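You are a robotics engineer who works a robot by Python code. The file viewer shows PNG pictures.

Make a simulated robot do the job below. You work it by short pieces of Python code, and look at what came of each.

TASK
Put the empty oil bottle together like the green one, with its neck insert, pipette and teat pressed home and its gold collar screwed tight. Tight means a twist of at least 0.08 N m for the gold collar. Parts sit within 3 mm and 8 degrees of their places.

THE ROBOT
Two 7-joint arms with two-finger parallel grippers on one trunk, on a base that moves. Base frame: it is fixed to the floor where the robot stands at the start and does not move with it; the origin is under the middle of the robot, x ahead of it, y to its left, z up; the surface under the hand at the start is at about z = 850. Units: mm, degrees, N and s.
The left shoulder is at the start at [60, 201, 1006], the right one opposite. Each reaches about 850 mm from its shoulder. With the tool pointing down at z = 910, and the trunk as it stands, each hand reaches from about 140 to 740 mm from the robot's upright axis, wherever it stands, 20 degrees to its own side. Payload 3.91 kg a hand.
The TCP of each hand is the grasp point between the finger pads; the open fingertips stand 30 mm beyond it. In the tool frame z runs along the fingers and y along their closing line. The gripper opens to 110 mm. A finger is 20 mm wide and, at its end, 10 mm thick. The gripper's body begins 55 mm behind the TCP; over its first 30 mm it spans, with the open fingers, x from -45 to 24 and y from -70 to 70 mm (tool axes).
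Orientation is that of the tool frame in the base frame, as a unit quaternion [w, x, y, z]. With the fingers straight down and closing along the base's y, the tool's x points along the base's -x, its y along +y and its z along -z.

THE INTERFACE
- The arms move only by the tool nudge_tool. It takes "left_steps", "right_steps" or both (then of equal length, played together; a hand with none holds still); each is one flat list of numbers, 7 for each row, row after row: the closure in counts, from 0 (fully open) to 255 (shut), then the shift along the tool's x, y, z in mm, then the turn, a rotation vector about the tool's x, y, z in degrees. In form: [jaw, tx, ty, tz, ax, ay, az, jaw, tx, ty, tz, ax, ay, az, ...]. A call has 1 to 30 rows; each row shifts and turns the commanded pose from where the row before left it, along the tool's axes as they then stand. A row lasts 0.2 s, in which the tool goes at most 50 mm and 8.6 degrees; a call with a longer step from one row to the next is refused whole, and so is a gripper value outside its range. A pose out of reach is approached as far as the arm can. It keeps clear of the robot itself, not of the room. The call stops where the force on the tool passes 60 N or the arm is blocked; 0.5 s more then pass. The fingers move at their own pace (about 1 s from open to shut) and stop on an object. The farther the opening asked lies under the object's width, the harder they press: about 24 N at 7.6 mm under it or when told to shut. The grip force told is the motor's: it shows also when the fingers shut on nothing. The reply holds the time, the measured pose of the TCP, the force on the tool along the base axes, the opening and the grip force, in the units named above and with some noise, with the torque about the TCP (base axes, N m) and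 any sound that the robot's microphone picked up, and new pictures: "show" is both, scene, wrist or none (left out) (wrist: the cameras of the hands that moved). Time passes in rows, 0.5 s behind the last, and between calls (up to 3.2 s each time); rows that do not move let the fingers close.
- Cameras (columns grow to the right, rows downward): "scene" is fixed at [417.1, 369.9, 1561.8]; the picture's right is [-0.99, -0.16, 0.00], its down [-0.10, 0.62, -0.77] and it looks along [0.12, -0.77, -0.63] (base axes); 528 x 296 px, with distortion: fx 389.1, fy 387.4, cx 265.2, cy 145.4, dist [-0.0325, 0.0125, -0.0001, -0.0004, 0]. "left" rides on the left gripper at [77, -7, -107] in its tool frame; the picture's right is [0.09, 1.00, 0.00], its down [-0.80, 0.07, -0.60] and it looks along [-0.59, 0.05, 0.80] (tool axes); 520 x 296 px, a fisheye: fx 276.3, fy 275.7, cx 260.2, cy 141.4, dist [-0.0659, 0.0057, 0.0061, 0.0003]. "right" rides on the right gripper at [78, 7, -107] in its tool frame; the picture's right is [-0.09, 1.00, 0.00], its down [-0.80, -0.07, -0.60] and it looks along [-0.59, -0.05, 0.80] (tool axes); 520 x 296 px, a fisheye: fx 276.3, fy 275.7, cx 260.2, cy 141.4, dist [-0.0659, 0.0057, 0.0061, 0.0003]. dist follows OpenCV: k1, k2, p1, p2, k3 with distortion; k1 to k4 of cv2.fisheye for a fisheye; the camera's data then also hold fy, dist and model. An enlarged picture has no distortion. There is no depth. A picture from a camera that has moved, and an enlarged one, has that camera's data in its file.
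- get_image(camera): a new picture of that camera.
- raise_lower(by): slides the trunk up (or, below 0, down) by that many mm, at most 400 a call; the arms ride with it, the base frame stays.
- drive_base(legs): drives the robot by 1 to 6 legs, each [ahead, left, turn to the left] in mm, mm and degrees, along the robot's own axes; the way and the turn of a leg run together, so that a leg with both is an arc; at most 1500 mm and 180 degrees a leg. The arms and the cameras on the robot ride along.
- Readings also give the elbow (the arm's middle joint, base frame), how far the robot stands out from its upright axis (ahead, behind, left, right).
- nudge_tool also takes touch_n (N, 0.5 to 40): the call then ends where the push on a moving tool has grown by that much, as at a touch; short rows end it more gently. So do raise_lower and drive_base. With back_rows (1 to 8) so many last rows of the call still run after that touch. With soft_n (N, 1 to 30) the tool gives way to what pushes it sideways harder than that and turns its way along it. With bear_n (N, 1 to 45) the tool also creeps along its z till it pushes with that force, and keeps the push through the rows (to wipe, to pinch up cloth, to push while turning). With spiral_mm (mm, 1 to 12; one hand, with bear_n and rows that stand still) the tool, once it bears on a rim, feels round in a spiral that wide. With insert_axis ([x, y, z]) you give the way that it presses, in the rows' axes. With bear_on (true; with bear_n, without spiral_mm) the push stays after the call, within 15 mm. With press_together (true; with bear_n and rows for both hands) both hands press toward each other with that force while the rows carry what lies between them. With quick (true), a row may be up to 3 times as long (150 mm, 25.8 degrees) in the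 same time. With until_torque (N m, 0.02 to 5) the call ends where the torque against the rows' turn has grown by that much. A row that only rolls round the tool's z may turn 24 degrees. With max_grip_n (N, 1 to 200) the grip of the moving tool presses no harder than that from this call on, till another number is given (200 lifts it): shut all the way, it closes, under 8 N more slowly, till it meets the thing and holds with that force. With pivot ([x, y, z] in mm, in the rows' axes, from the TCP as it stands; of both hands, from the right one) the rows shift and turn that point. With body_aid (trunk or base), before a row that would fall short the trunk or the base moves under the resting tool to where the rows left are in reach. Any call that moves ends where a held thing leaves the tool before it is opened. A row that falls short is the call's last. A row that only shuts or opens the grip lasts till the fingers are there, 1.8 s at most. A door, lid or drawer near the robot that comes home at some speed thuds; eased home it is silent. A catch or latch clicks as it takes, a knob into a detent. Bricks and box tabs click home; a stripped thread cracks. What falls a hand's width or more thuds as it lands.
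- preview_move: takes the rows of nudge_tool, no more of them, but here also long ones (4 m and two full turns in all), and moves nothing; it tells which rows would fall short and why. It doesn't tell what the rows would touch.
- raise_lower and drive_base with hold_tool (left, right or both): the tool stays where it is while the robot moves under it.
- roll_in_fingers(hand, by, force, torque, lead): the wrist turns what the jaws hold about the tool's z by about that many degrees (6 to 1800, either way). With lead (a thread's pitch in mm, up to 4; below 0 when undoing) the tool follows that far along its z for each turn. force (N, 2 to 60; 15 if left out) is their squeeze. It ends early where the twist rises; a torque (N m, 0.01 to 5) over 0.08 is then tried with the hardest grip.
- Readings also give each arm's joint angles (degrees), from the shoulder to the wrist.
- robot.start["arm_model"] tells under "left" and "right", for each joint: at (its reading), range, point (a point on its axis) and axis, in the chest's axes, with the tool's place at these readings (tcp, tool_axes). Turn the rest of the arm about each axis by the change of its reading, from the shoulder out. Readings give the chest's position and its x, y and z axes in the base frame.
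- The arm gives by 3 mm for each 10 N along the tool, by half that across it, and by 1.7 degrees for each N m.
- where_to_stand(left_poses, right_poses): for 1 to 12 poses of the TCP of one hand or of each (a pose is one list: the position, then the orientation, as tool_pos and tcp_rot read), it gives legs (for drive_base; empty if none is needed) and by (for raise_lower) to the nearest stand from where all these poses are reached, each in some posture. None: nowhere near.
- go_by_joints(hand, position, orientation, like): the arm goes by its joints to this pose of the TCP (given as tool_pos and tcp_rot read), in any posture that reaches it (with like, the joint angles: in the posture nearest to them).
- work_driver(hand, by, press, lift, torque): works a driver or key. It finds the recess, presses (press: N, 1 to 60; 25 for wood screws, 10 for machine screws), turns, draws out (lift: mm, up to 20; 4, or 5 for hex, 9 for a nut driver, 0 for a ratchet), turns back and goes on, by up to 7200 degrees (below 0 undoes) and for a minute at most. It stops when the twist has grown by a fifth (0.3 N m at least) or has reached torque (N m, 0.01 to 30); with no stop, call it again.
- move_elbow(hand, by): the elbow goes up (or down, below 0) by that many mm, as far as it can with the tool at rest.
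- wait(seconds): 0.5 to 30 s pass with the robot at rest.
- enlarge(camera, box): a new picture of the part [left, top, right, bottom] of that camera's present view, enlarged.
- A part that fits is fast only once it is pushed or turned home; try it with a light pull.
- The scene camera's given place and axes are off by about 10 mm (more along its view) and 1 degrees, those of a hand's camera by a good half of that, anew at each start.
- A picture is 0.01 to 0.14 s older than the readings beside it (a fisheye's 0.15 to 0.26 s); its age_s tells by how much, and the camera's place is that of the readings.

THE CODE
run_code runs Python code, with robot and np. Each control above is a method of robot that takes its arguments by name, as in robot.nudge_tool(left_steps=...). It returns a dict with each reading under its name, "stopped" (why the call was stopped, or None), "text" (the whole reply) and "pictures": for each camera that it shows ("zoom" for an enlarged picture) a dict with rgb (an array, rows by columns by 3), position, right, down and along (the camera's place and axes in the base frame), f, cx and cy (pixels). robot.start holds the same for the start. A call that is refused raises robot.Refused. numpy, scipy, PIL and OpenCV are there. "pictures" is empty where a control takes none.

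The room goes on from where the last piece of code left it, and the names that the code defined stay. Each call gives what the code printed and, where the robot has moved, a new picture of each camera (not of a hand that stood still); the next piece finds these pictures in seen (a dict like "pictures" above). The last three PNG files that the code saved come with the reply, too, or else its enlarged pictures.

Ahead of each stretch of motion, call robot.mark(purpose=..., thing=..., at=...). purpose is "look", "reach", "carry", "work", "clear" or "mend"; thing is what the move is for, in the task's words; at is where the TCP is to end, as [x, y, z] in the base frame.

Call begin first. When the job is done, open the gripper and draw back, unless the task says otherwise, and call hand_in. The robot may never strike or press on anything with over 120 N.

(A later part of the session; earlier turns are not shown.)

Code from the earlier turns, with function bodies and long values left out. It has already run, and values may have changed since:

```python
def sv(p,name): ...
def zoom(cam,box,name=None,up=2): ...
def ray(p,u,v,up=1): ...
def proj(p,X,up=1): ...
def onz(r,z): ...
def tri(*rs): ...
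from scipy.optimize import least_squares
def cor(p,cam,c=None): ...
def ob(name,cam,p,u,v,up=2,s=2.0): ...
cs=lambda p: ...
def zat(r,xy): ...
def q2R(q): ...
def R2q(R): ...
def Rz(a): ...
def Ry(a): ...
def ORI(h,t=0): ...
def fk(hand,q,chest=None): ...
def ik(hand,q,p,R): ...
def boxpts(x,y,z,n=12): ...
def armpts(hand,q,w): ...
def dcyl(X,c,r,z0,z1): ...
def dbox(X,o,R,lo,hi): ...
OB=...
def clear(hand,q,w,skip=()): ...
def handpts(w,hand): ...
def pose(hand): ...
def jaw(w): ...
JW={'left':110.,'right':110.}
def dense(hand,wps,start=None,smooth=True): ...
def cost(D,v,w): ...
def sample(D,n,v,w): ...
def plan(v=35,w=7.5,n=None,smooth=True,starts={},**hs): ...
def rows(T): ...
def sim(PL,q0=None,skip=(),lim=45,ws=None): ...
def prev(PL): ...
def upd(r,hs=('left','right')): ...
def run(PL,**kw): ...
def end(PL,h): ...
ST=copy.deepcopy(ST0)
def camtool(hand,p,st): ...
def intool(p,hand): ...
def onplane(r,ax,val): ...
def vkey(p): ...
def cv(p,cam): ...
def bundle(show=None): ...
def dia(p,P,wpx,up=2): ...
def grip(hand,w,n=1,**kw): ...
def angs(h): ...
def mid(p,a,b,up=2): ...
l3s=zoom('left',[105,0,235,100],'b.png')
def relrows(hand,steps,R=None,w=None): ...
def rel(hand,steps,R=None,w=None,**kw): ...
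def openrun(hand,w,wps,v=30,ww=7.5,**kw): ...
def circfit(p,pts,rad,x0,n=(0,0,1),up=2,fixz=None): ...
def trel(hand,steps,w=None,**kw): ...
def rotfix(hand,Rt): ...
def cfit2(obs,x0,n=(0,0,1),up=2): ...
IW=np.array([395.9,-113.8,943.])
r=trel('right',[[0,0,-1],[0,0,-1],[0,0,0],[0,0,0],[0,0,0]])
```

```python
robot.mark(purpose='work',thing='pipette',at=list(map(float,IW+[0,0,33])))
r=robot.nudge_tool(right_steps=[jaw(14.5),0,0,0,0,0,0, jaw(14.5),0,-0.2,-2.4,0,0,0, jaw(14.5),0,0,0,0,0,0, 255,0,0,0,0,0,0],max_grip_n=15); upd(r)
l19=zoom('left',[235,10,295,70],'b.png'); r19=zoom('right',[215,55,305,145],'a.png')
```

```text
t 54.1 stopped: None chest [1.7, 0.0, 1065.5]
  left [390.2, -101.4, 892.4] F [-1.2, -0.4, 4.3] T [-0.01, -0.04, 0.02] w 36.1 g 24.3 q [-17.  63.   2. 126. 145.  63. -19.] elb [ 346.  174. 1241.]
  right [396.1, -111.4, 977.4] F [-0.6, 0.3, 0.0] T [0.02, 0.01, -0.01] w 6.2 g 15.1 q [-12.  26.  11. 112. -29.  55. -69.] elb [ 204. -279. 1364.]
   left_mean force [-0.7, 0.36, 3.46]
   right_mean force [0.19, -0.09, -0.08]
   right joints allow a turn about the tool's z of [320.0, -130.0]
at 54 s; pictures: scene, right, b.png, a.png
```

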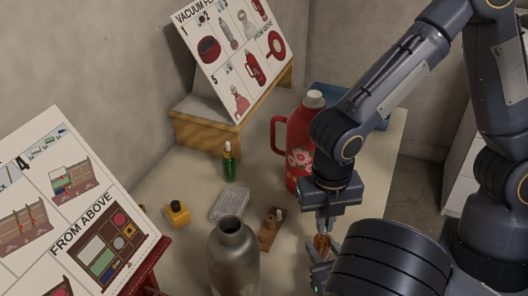

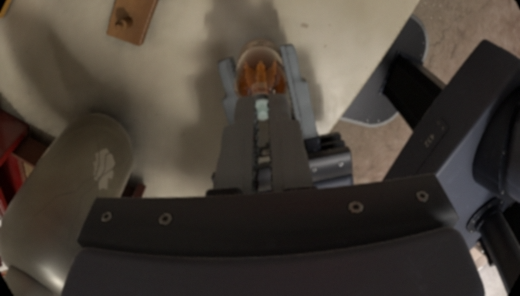

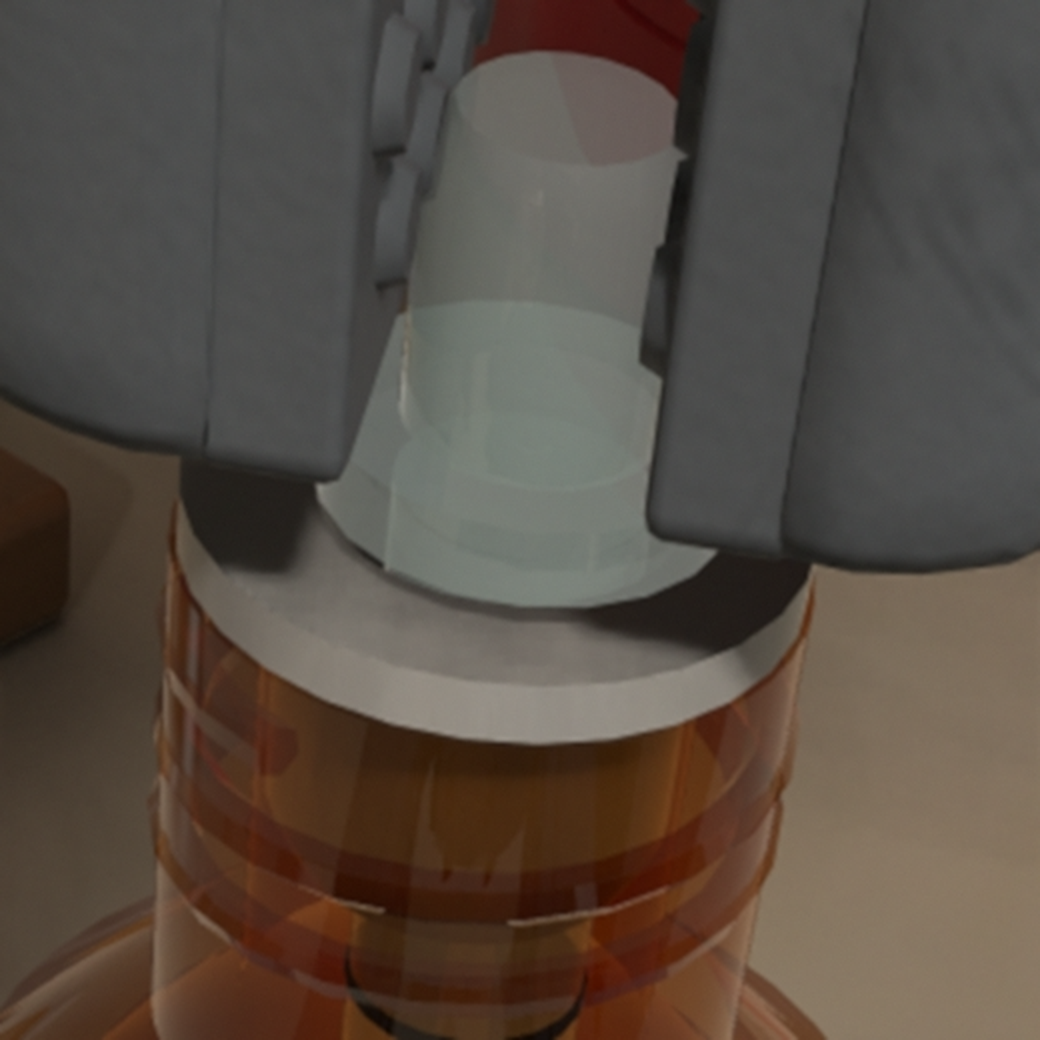

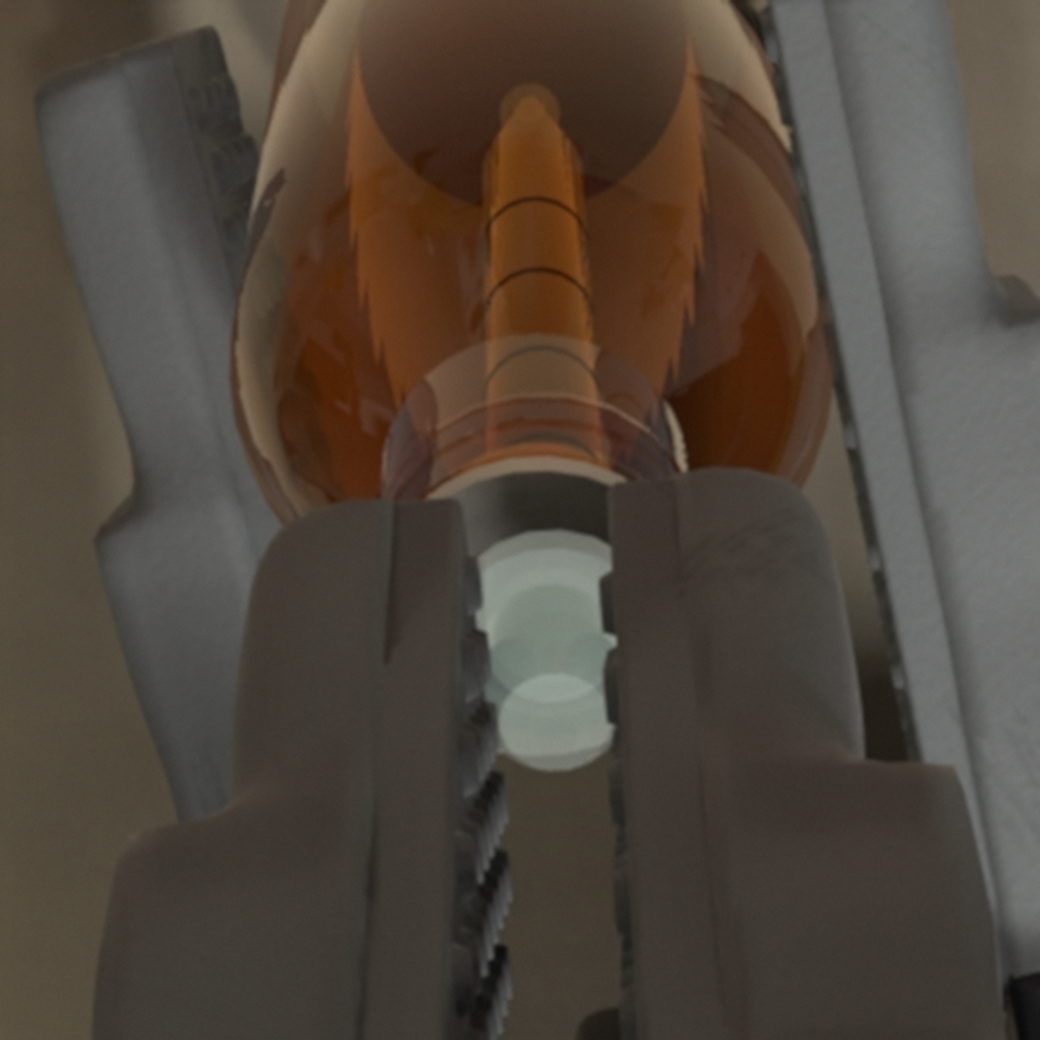

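```python
r=trel('right',[[0,-0.6,0.3]]+[[0,0,1.3]]*11,touch_n=24)
l19=zoom('left',[235,10,295,70],'b.png')
```

```text
t 57.0 stopped: stopped in row 12 (right hand): the force on the tool changed by as much as was asked; the commanded pose now lies on the row's line, as far along as the tool got chest [1.6, 0.0, 1065.3]
  left [390.3, -101.3, 892.4] F [-1.2, -0.2, 3.5] T [-0.05, -0.07, 0.02] w 36.1 g 23.8 q [-17.  63.   2. 126. 145.  63. -19.] elb [ 346.  174. 1241.]
  right [397.0, -112.4, 975.9] F [0.6, -0.7, 3.0] T [0.04, -0.03, -0.02] w 6.2 g 14.9 q [-12.  26.  11. 112. -29.  55. -69.] elb [ 205. -279. 1364.]
   right joints allow a turn about the tool's z of [320.0, -130.0]
   stopped in row 12 (right hand) the force on the tool changed by as much as was asked; the commanded pose now lies on the row's line, as far along as the tool got
at 57 s; pictures: scene, b.png
```

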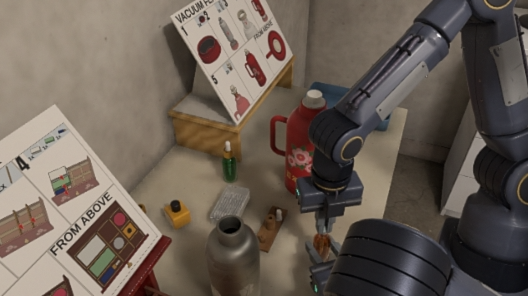

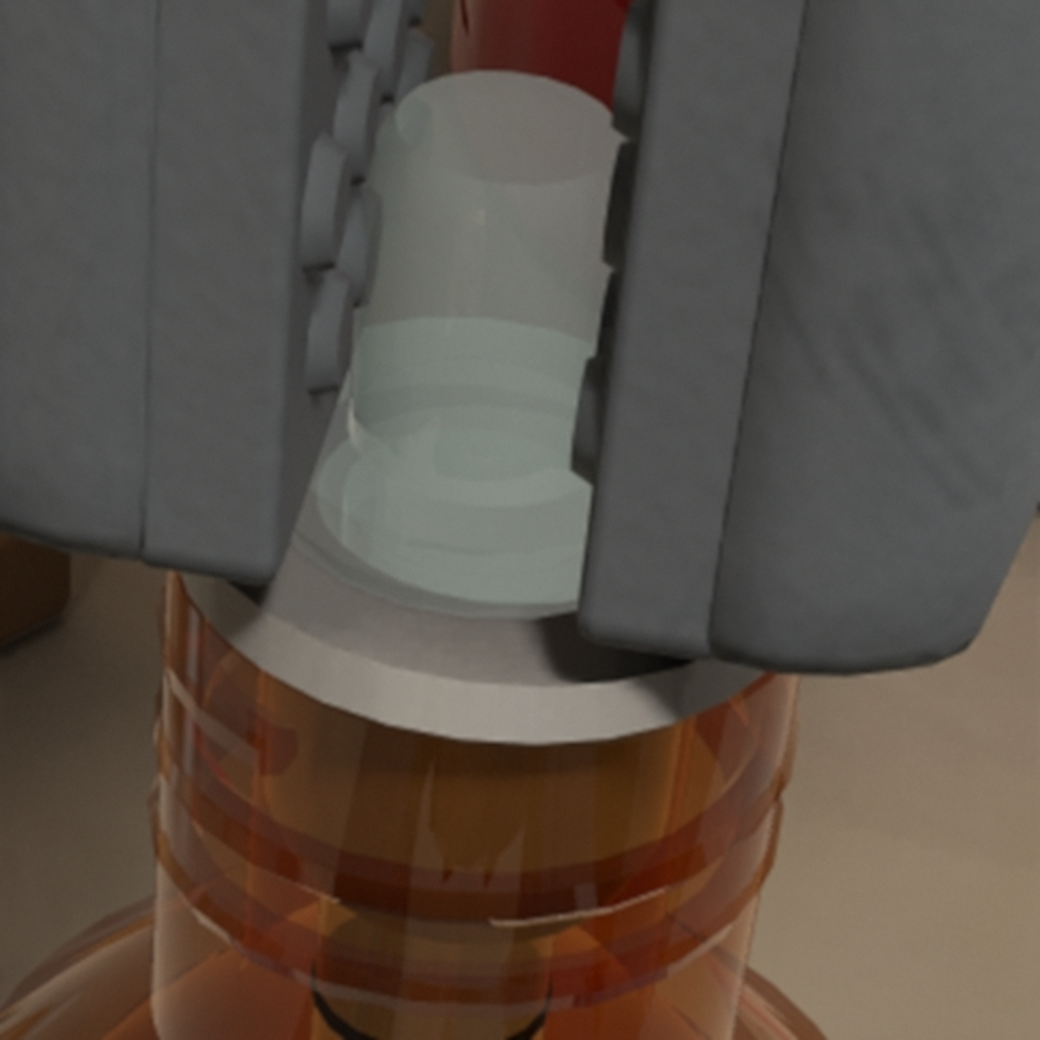

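```python
r=trel('right',[[0,0,-1.2],[0,0,-1.0],[0,0,0],[0,0,0],[0,0,0]])
l20=zoom('left',[235,10,295,70],'b.png')
```

```text
t 58.0 stopped: None chest [1.7, 0.0, 1065.5]
  left [390.3, -101.4, 892.4] F [-0.3, 0.1, 3.0] T [-0.04, -0.07, 0.0] w 36.1 g 23.5 q [-17.  63.   2. 126. 145.  63. -19.] elb [ 346.  174. 1241.]
  right [396.6, -113.0, 977.6] F [0.0, -0.4, 0.9] T [0.0, 0.0, -0.01] w 6.2 g 14.9 q [-12.  26.  11. 112. -29.  55. -69.] elb [ 200. -278. 1362.]
   left_mean force [-0.85, 0.23, 3.24]
   right_mean force [-0.46, -0.37, 0.1]
   right joints allow a turn about the tool's z of [320.0, -130.0]
at 58 s; pictures: scene, b.png
```

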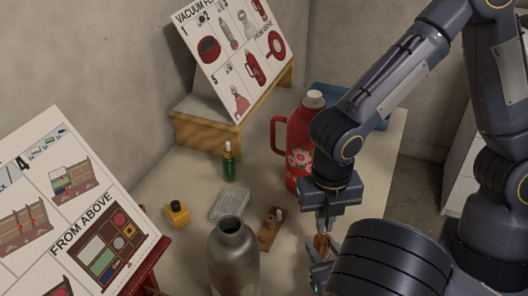

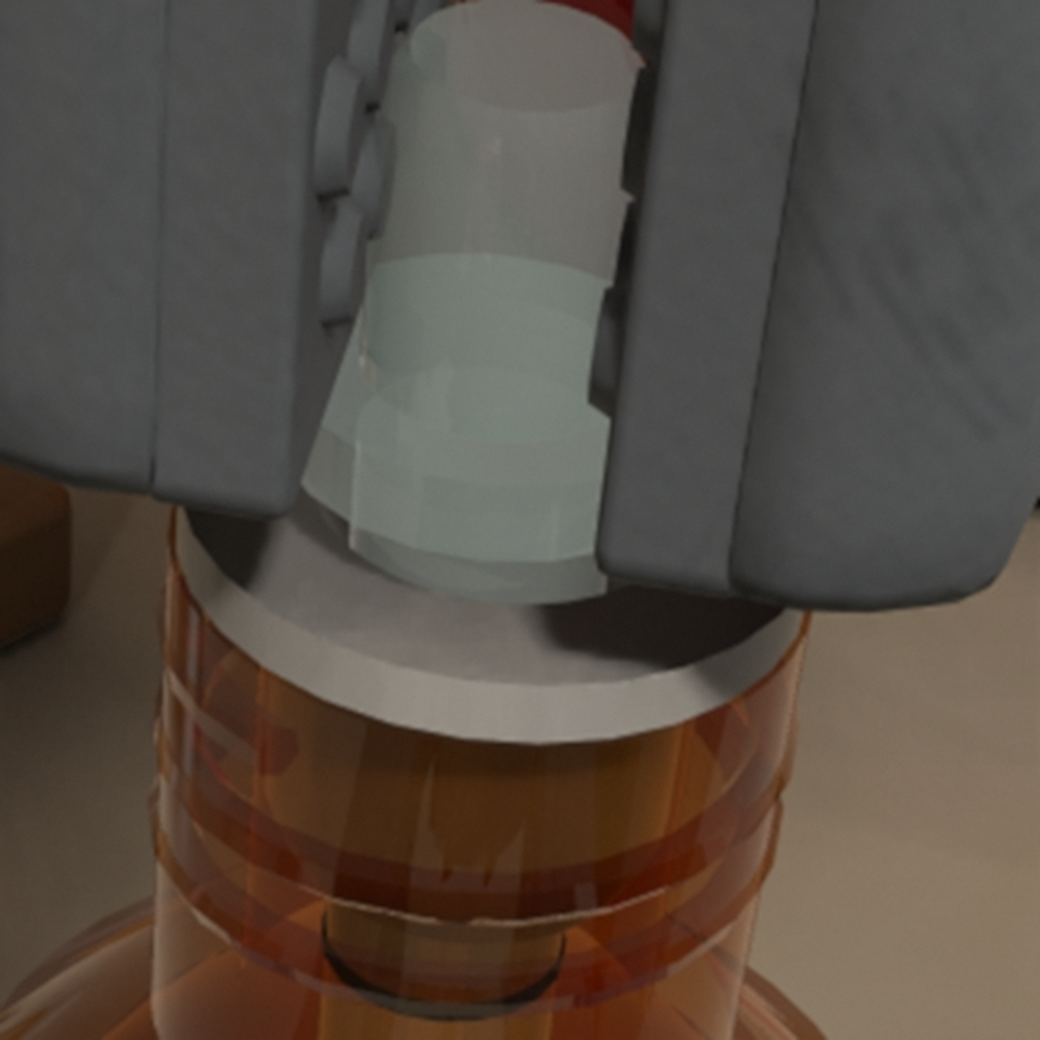

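```python
robot.mark(purpose='work',thing='pipette',at=list(map(float,IW+[0,0,33])))
Ra=pose('right')[1]; dn=Ra.T@np.array([0,0,-1.]); print(angs('right'))
r=trel('right',[-dn*8+[0,0.35,0],-dn*8,-dn*3])
r=trel('right',[dn*5,dn*5,dn*4,dn*2]+[dn*0.6]*11,touch_n=1.5)
l21=zoom('left',[235,10,295,70],'b.png')
```

```text
{'head': 109.7, 'z': [-0.0067, -0.0026, -1.0], 'ytilt': 0.41, 'tilt': 0.41}
t 59.3 stopped: None chest [1.7, 0.0, 1065.5]
  left [390.3, -101.4, 892.4] F [-1.8, 0.2, 4.0] T [-0.02, -0.06, 0.01] w 36.1 g 24.2 q [-17.  63.   2. 126. 145.  63. -19.] elb [ 346.  174. 1241.]
  right [397.1, -112.2, 997.3] F [0.1, 0.7, -0.2] T [0.03, 0.0, -0.05] w 6.2 g 14.4 q [-12.  24.  12. 110. -28.  58. -70.] elb [ 192. -283. 1365.]
   right joints allow a turn about the tool's z of [320.0, -130.0]
t 62.6 stopped: stopped in row 14 (right hand): the force on the tool changed by as much as was asked; the commanded pose now lies on the row's line, as far along as the tool got chest [1.7, 0.0, 1065.5]
  left [390.3, -101.4, 892.4] F [-1.7, 0.7, 3.6] T [-0.05, -0.07, 0.0] w 36.1 g 23.5 q [-17.  63.   2. 126. 145.  63. -19.] elb [ 346.  174. 1241.]
  right [395.2, -113.3, 974.6] F [0.3, 1.3, 0.3] T [0.01, 0.02, 0.0] w 6.2 g 14.6 q [-11.  26.  11. 112. -29.  55. -69.] elb [ 205. -278. 1362.]
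   right joints allow a turn about the tool's z of [320.0, -130.0]
   stopped in row 14 (right hand) the force on the tool changed by as much as was asked; the commanded pose now lies on the row's line, as far along as the tool got
at 63 s; pictures: scene, b.png
```

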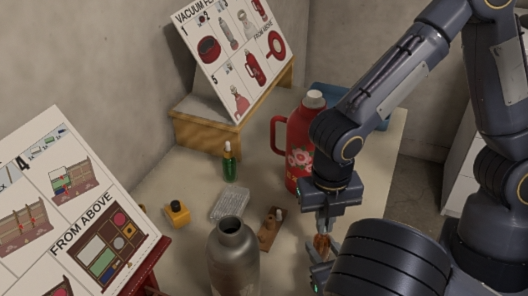

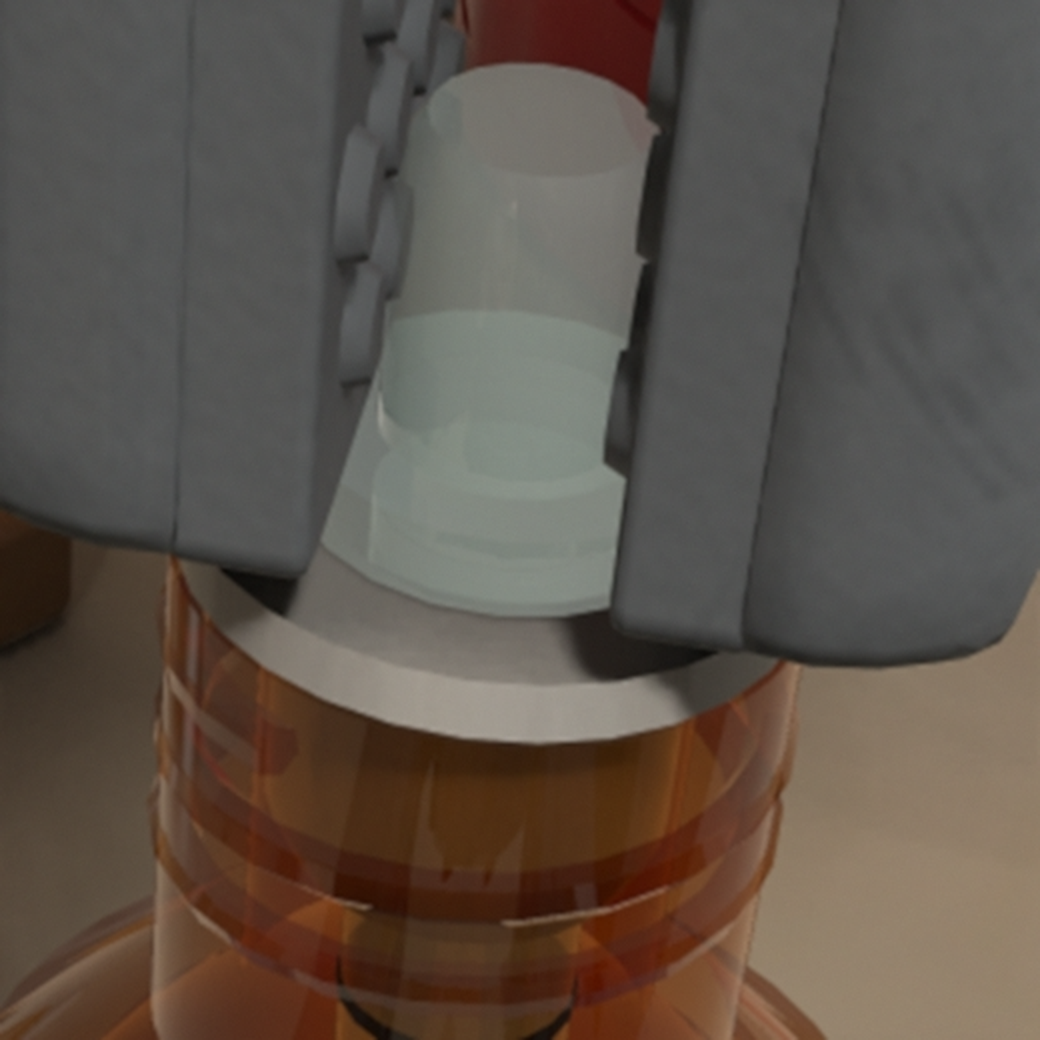

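```python
r=trel('right',[dn*1.8+[0,0.08,0]]*8,touch_n=20)
l22=zoom('left',[235,10,295,70],'b.png')
TE=np.array([496.5,-198.0,858.8]); PEG=np.array([502.3,-212.6]); SK=np.array([511.7,-170.8])
OB['stand']=lambda X:np.minimum.reduce([dcyl(X,SK,11,850,889),dcyl(X,PEG,3.2,850,879),dcyl(X,PEG,6,850,873.5),dcyl(X,(521,-129),6,850,879)])
for h in (20,30,40,50,55,60):
    R=ORI(h); p=np.r_[TE[:2],908.]
    q,e=ik('right',ST['right_joint angles'],p,R); c=clear('right',q,20)
    print(h,'peg',(R.T@np.r_[PEG-TE[:2],0])[:2],'sock',(R.T@np.r_[SK-TE[:2],0])[:2],c['red'],c['stand'])
Lc=cv(l3s,'left')
for n,(u,v) in dict(top=(818,390),bulb=(822,435),waist=(827,490),low=(831,535),fltop=(835,563)).items(): print(n,zat(ray(Lc,u,v,2),TE))
```

```text
t 64.3 stopped: stopped in row 6 (right hand): the force on the tool changed by as much as was asked; the commanded pose now lies on the row's line, as far along as the tool got chest [1.6, 0.0, 1065.3]
  left [390.5, -101.4, 892.4] F [-0.1, 0.2, 3.4] T [-0.01, -0.02, -0.01] w 36.1 g 24.1 q [-17.  63.   2. 126. 145.  63. -19.] elb [ 346.  174. 1241.]
  right [397.6, -113.4, 975.2] F [-0.2, -0.3, 2.8] T [0.0, -0.03, -0.01] w 6.2 g 14.6 q [-11.  26.  11. 112. -29.  55. -69.] elb [ 204. -279. 1365.]
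   right joints allow a turn about the tool's z of [320.0, -130.0]
   stopped in row 6 (right hand) the force on the tool changed by as much as was asked; the commanded pose now lies on the row's line, as far along as the tool got
20 peg [ -0.46 -15.7 ] sock [-23.59  20.36] (np.float64(26.80545976216183), 'body') (np.float64(1.1208734117217745), 'finger')
30 peg [  2.28 -15.54] sock [-26.76  15.96] (np.float64(19.863141340842773), 'cam') (np.float64(1.8041093747191113), 'finger')
40 peg [  4.94 -14.91] sock [-29.13  11.07] (np.float64(5.878769594442616), 'cam') (np.float64(3.768110173170869), 'finger')
50 peg [  7.46 -13.83] sock [-30.61   5.84] (np.float64(-6.564962520320876), 'cam') (np.float64(1.3960381478652364), 'finger')
55 peg [  8.63 -13.13] sock [-31.     3.15] (np.float64(-11.787515983824036), 'cam') (np.float64(0.21141229586740717), 'finger')
60 peg [  9.74 -12.32] sock [-31.16   0.44] (np.float64(-16.048930054414114), 'cam') (np.float64(-0.8617503276040543), 'finger')
top [ 496.58 -197.94  887.02]
bulb [ 496.61 -197.91  880.69]
waist [ 496.63 -197.89  872.56]
low [ 496.66 -197.86  865.55]
fltop [ 496.51 -197.99  861.  ]
at 64 s; pictures: scene, b.png
```

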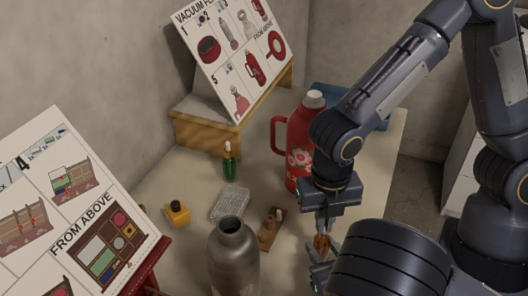

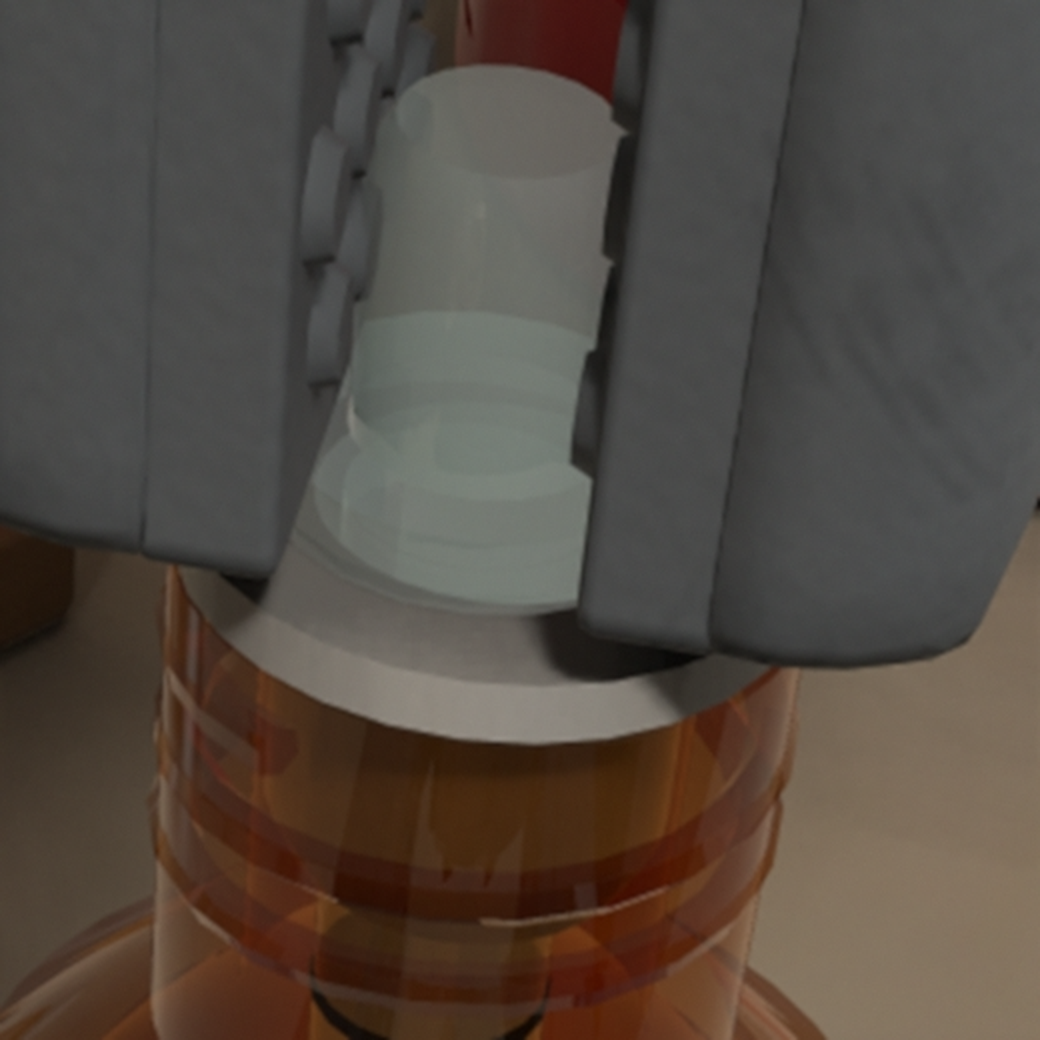

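```python
def fine(w): return np.vstack([boxpts((-10,10),(sg*5.6,sg*(w/2+10)),(5,30),1) for sg in (1,-1)])
res=[]
for h in range(60,106,5):
  for t in (-8,-12,-16,-20,-24):
    for dx in (-3,-1.5,0,1.5,3):
        R=ORI(h,t); p=np.r_[TE[:2],880.7]-R@np.array([dx,0,26])
        X=fine(19)@R.T+p
        a=dcyl(X,SK,11,850,889).min(); b=min(dcyl(X,PEG,3.2,850,878.7).min(),dcyl(X,PEG,6,850,873.5).min())
        c=min(OB['red'](x@R.T+p).min()-r_ for n,x,r_ in handpts(19,'right'))
        if c>15: res.append((round(min(a,b),1),h,t,dx,round(a,1),round(b,1),round(c)))
res.sort(reverse=True)
for x in res[:22]: print([float(k) for k in x])
```

```text
[2.7, 95.0, -24.0, -3.0, 3.1, 2.7, 40.0]
[2.5, 90.0, -24.0, -1.5, 2.9, 2.5, 41.0]
[2.5, 90.0, -24.0, -3.0, 4.4, 2.5, 40.0]
[2.4, 80.0, -16.0, 3.0, 2.4, 2.4, 24.0]
[2.3, 100.0, -20.0, -3.0, 2.5, 2.3, 32.0]
[2.3, 85.0, -24.0, -1.5, 4.1, 2.3, 41.0]
[2.2, 85.0, -24.0, 0.0, 2.6, 2.2, 43.0]
[2.2, 85.0, -24.0, -3.0, 5.6, 2.2, 40.0]
[2.0, 95.0, -20.0, -1.5, 2.5, 2.0, 32.0]
[2.0, 95.0, -20.0, -3.0, 4.0, 2.0, 31.0]
[2.0, 80.0, -24.0, 1.5, 2.0, 2.0, 44.0]
[2.0, 80.0, -24.0, 0.0, 3.5, 2.0, 43.0]
[2.0, 80.0, -24.0, -1.5, 5.0, 2.0, 42.0]
[2.0, 80.0, -24.0, -3.0, 6.5, 2.0, 40.0]
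[1.9, 85.0, -20.0, 1.5, 2.0, 1.9, 33.0]
[1.8, 105.0, -16.0, -3.0, 1.8, 2.0, 26.0]
[1.8, 90.0, -16.0, 1.5, 1.8, 2.2, 24.0]
[1.8, 90.0, -20.0, 0.0, 2.4, 1.8, 32.0]
[1.8, 90.0, -20.0, -1.5, 3.9, 1.8, 31.0]
[1.8, 90.0, -20.0, -3.0, 5.4, 1.8, 30.0]
[1.7, 95.0, -24.0, -1.5, 1.7, 2.7, 42.0]
[1.7, 85.0, -16.0, 1.5, 3.0, 1.7, 23.0]
at 64 s; pictures: none, as the robot has not moved
```

```python
STILL=lambda h,n=2:[jaw(JW[h]),0,0,0,0,0,0]*n
def go(hand,wps,first=None,v=30,ww=7.5,still=2,check=True,**kw):
    pre=[]
    if first is not None: JW[hand]=first; pre=[jaw(first),0,0,0,0,0,0]
    PL=plan(**{hand:wps},v=v,w=ww)
    if check: sim(PL,ws={'left':37},lim=30)
    JW[hand]=PL[hand][2][-1]
    r=robot.nudge_tool(**{hand+'_steps':pre+rows(PL[hand])+STILL(hand,still)},**kw); upd(r); print(angs(hand)); return r
RTe=ORI(80,-16); bulb=np.r_[TE[:2],880.7]; bt_=np.array([2.5,0,26]); pT=bulb-RTe@bt_
p0,Ra=pose('right')
robot.mark(purpose='reach',thing='teat',at=list(map(float,pT)))
r=go('right',[(p0+[0,0,16],Ra,19),([440,-143,990],ORI(97,-8),19),(pT+[-4,4,50],ORI(82,-15),19),(pT+[0,0,17],RTe,19)],first=19,v=28)
print(pT+[0,0,17])
r23=zoom('right',[215,50,305,140],'a.png')
l23=zoom('left',[160,0,250,75],'b.png')
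l23n=zoom('left',[215,0,315,100],'c.png')
```

```text
rows 9 near: {('right', 'red'): (23, 'cam', 9), ('right', 'stand'): (8, 'finger', 9)} arm-arm (40, 'finger', 'finger', 0)
   right q [-12.  44.  -3.  91. -38.  62. -46.] elbow [ 288. -239. 1313.]
t 67.4 stopped: None chest [2.0, 0.2, 1066.6]
  left [390.5, -101.4, 892.4] F [-0.2, -0.3, 3.1] T [0.01, -0.04, -0.01] w 36.1 g 24.1 q [-17.  63.   2. 126. 145.  63. -19.] elb [ 346.  174. 1241.]
  right [498.1, -186.5, 921.0] F [0.2, 0.0, -0.9] T [-0.01, -0.03, -0.02] w 18.7 g 0.0 q [-12.  43.  -3.  92. -38.  61. -46.] elb [ 287. -240. 1317.]
   left_mean force [-0.35, 0.17, 3.2]
   right_mean force [-0.18, -0.27, 0.02]
   right joints allow a turn about the tool's z of [280.0, -140.0]
{'head': 80.32, 'z': [-0.048, -0.2686, -0.9621], 'ytilt': 0.13, 'tilt': 15.83}
[ 498.16 -188.58  922.  ]
at 67 s; pictures: scene, right, a.png, b.png, c.png
```

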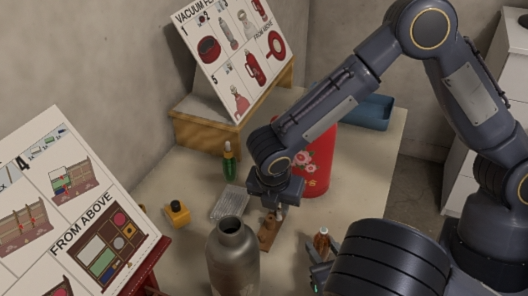

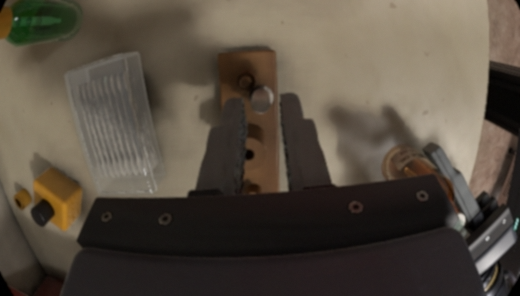

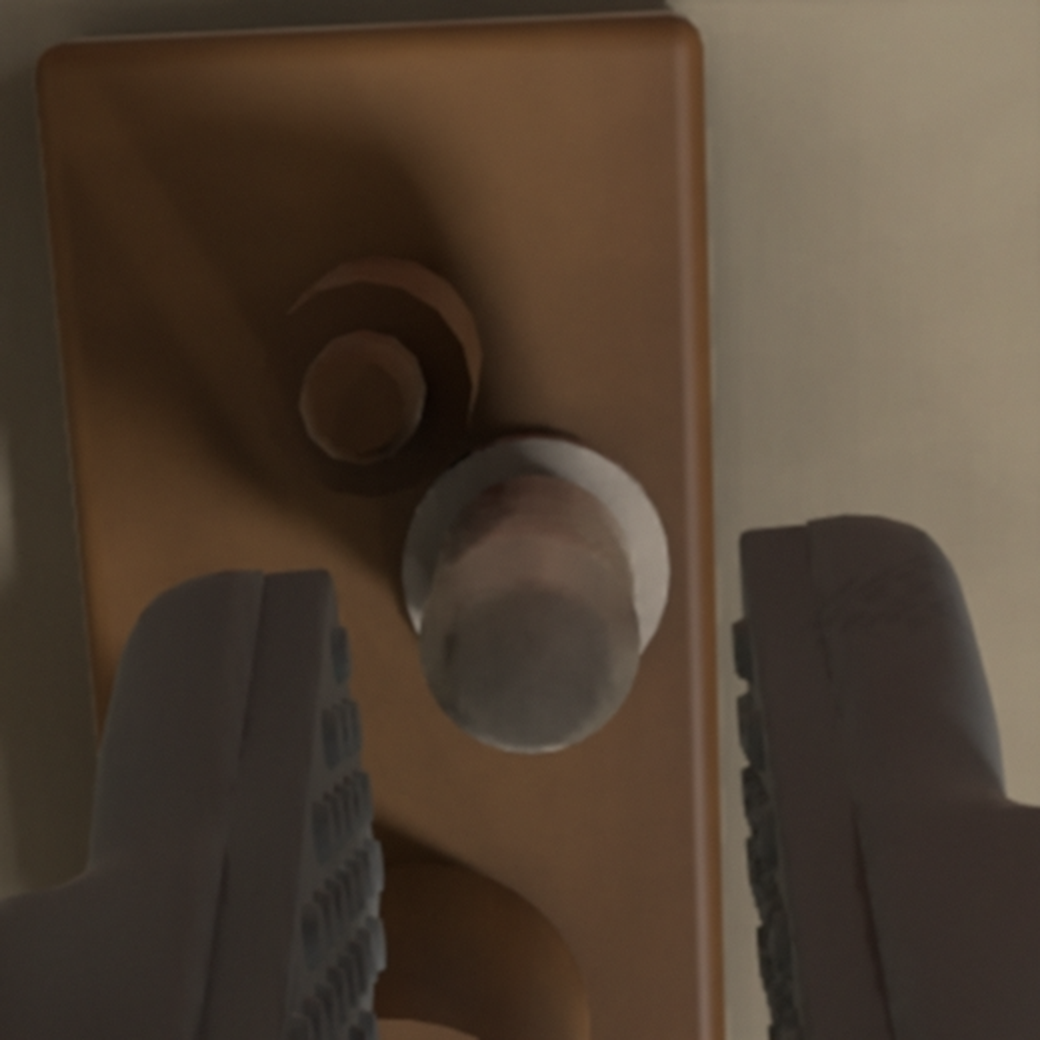

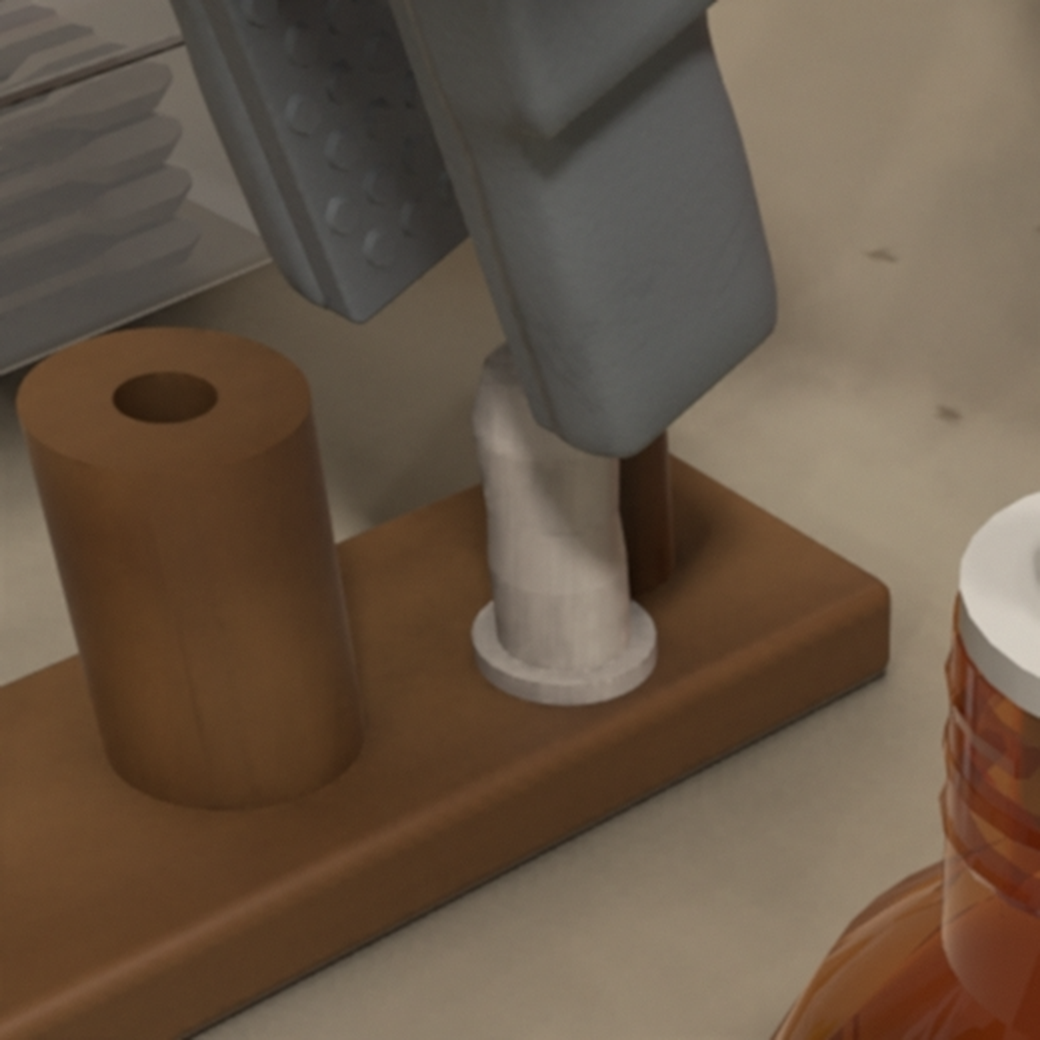

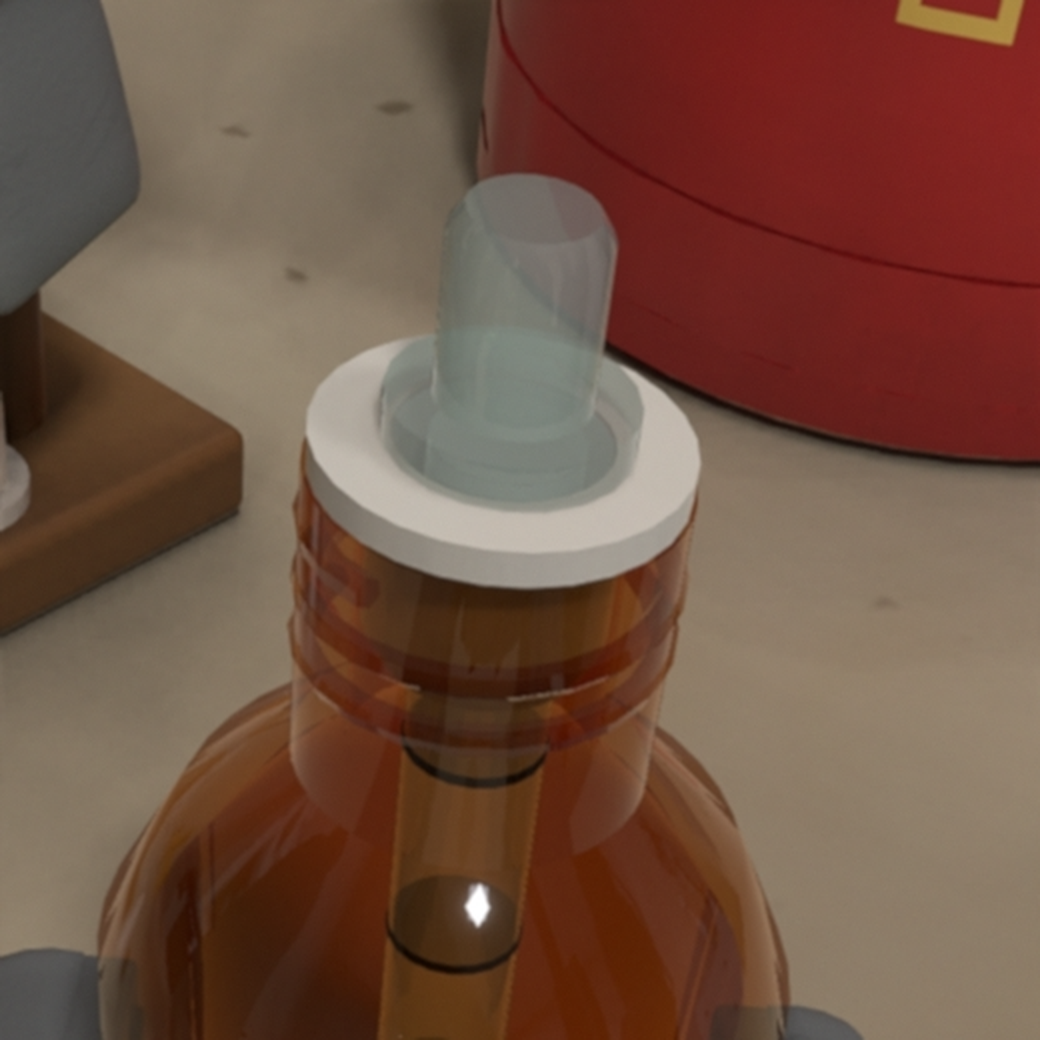

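```python
p0,Ra=pose('right'); Rc=cor(r23,'right'); Lc=cor(l23,'left')
Fl=onz(ray(Lc,564,636,2),861.0); print('flange by left',Fl,'sock',onz(ray(Lc,165,396,2),888.9))
def f(d):
    q=dict(Rc); q['position']=Rc['position']+d
    return np.r_[proj(q,Fl,2)[0]-[536,570],proj(Lc,p0+d+Ra@np.array([-9.4,-10.05,30]),2)[0]-[360,324]]
s=least_squares(f,np.zeros(3)); print(s.x,s.fun)
q=dict(Rc); q['position']=Rc['position']+s.x
B=onz(ray(q,530,641,2),880.7); print('bulb',B,'pin',onz(ray(q,362,398,2),878))
mv=B-(p0+s.x)-Ra@bt_; print('move',mv,Ra.T@mv)
```

```text
flange by left [ 497.4  -198.64  861.  ] sock [ 513.21 -171.96  888.9 ]
[ 0.07 -1.65  0.2 ] [-1.85  2.49 -3.94 -0.14]
bulb [ 497.19 -198.65  880.7 ] pin [ 502.85 -213.6   878.  ]
move [  0.66  -1.14 -16.16] [-3.43 -0.88 15.83]
at 67 s; pictures: none, as the robot has not moved
```

```python
RT23=cor(intool(r23,'right'),'right'); b=onplane(ray(RT23,530,641,2),2,41.8); print(b)
m=np.array([-3.4,b[1]+0.1,16.1]); m[0]=(Ra.T@mv)[0]
```

```text
[-2.12 -1.4  41.8 ]
at 67 s; pictures: none, as the robot has not moved
```

```python
def world(pt,p,R):
    q=dict(pt); q['position']=p+R@pt['position']
    for k in ('right','down','along'): q[k]=R@pt[k]
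    return q
def f(d): return np.r_[proj(world(RT23,p0+d,Ra),Fl,2)[0]-[536,570],proj(Lc,p0+d+Ra@np.array([-9.4,-10.05,30]),2)[0]-[360,324]]
s=least_squares(f,np.zeros(3)); print(s.x,s.fun)
B=onz(ray(world(RT23,p0+s.x,Ra),530,641,2),880.7); m=Ra.T@(B-p0-s.x)-bt_+[0,0.1,0.3]; print(B,m)
if abs(m[2]-16)<1.5 and abs(m[0]+4.5)<1.2:
    up_=Ra.T@np.array([0,0,-1.])
    r=trel('right',[m-up_*12,up_*4.5,up_*4.5,up_*3,[0,0,0],[0,0,0]],touch_n=3)
    r24=zoom('right',[215,50,305,140],'a.png')
    l24=zoom('left',[160,0,250,75],'b.png')
```

```text
[-0.22 -2.33  0.01] [ 2.19 -2.94  4.66  0.15]
[ 497.56 -198.39  880.7 ] [-4.38 -1.28 15.66]
t 68.7 stopped: None chest [2.0, 0.2, 1066.6]
  left [390.5, -101.4, 892.4] F [0.5, -0.6, 3.7] T [0.03, -0.07, 0.01] w 36.1 g 24.1 q [-17.  63.   2. 126. 145.  63. -19.] elb [ 346.  174. 1241.]
  right [498.1, -189.0, 906.8] F [0.1, -0.3, -0.3] T [0.0, -0.01, -0.02] w 18.7 g 0.1 q [-12.  45.  -3.  92. -38.  60. -46.] elb [ 294. -238. 1310.]
   left_mean force [-0.49, 0.25, 3.56]
   right_mean force [0.43, -0.51, -0.43]
   right joints allow a turn about the tool's z of [280.0, -140.0]
at 69 s; pictures: scene, right, a.png, b.png
```

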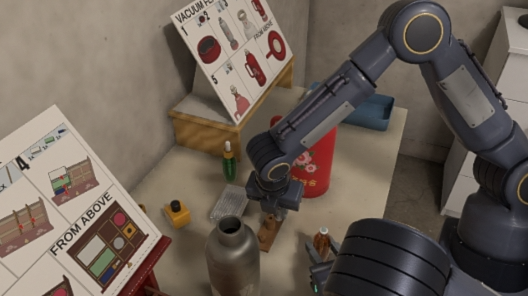

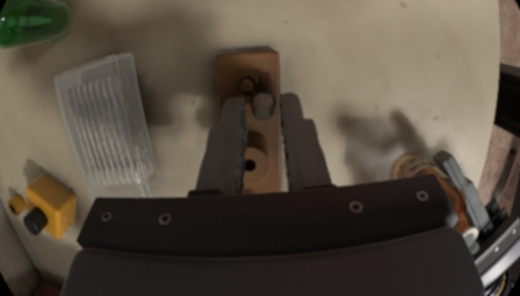

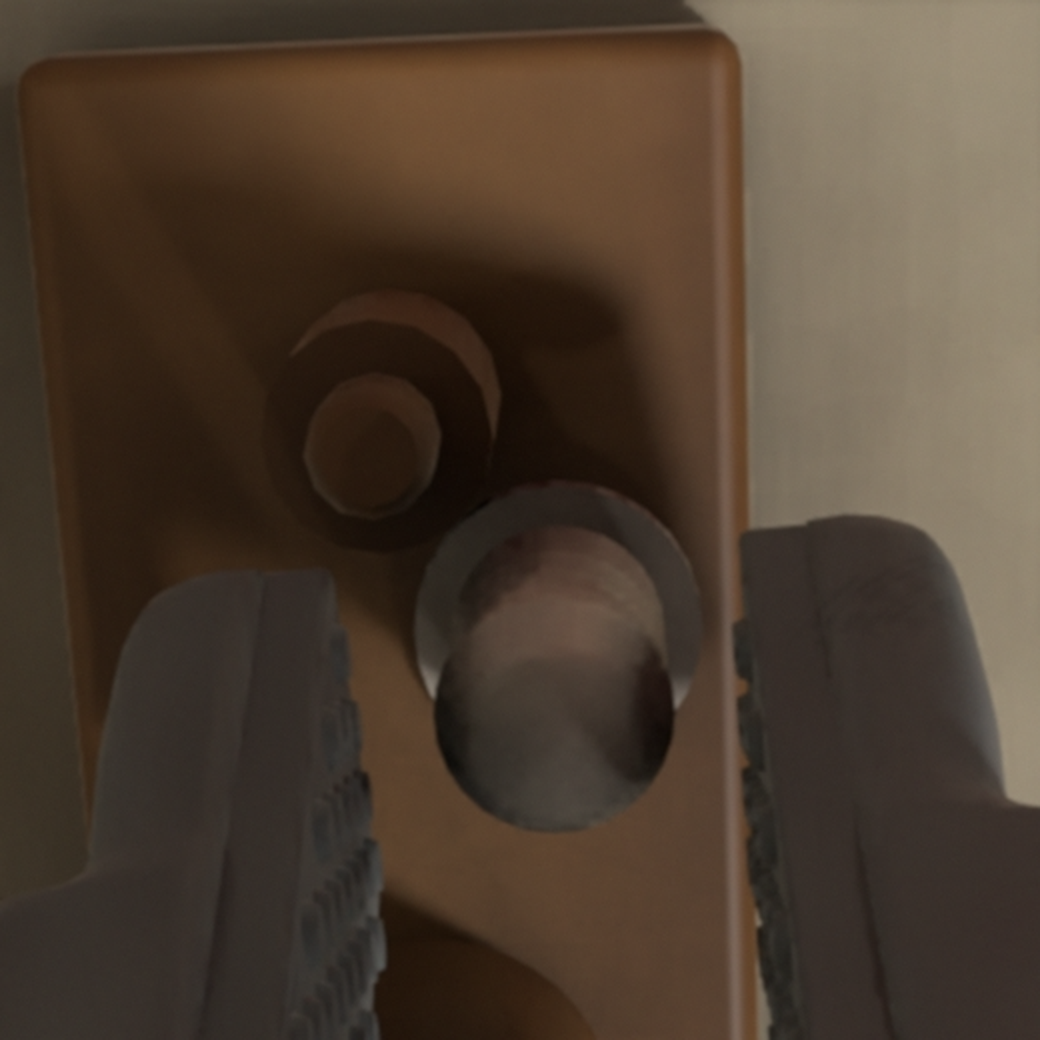

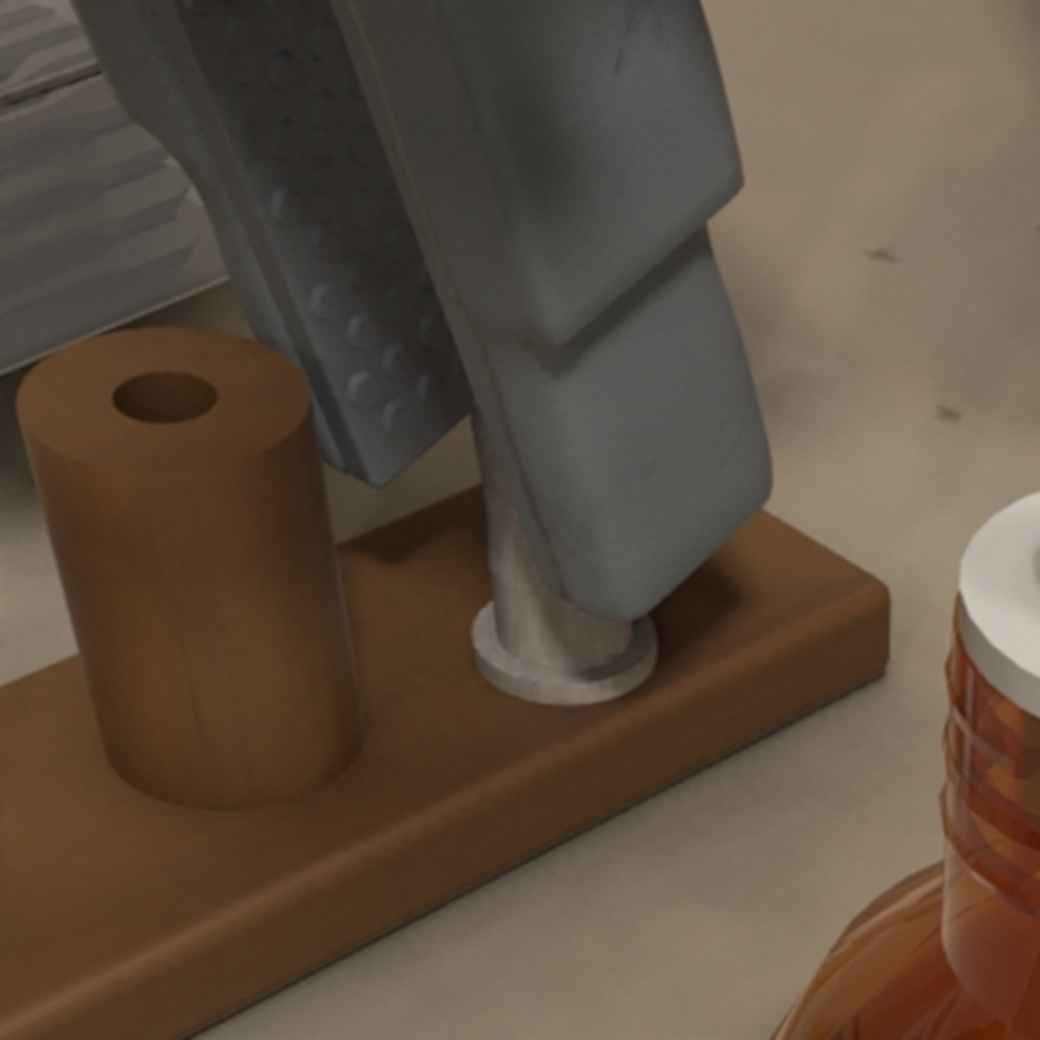

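```python
r=robot.nudge_tool(right_steps=[jaw(19)]+[float(x) for x in up_*1.5]+[0,0,0]+[255,0,0,0,0,0,0],max_grip_n=18); JW['right']=0; upd(r)
r25=zoom('right',[215,50,305,140],'a.png')
l25=zoom('left',[160,0,250,75],'b.png')
```

```text
t 70.0 stopped: None chest [1.9, 0.2, 1066.6]
  left [390.5, -101.4, 892.4] F [-0.8, 0.5, 4.7] T [0.03, -0.06, 0.04] w 36.1 g 23.4 q [-17.  63.   2. 126. 145.  63. -19.] elb [ 346.  174. 1241.]
  right [499.9, -188.0, 903.7] F [-0.1, -0.1, 0.5] T [0.02, -0.01, -0.01] w 11.1 g 16.1 q [-12.  45.  -3.  92. -38.  60. -45.] elb [ 296. -235. 1304.]
   right joints allow a turn about the tool's z of [280.0, -140.0]
at 70 s; pictures: scene, right, a.png, b.png
```

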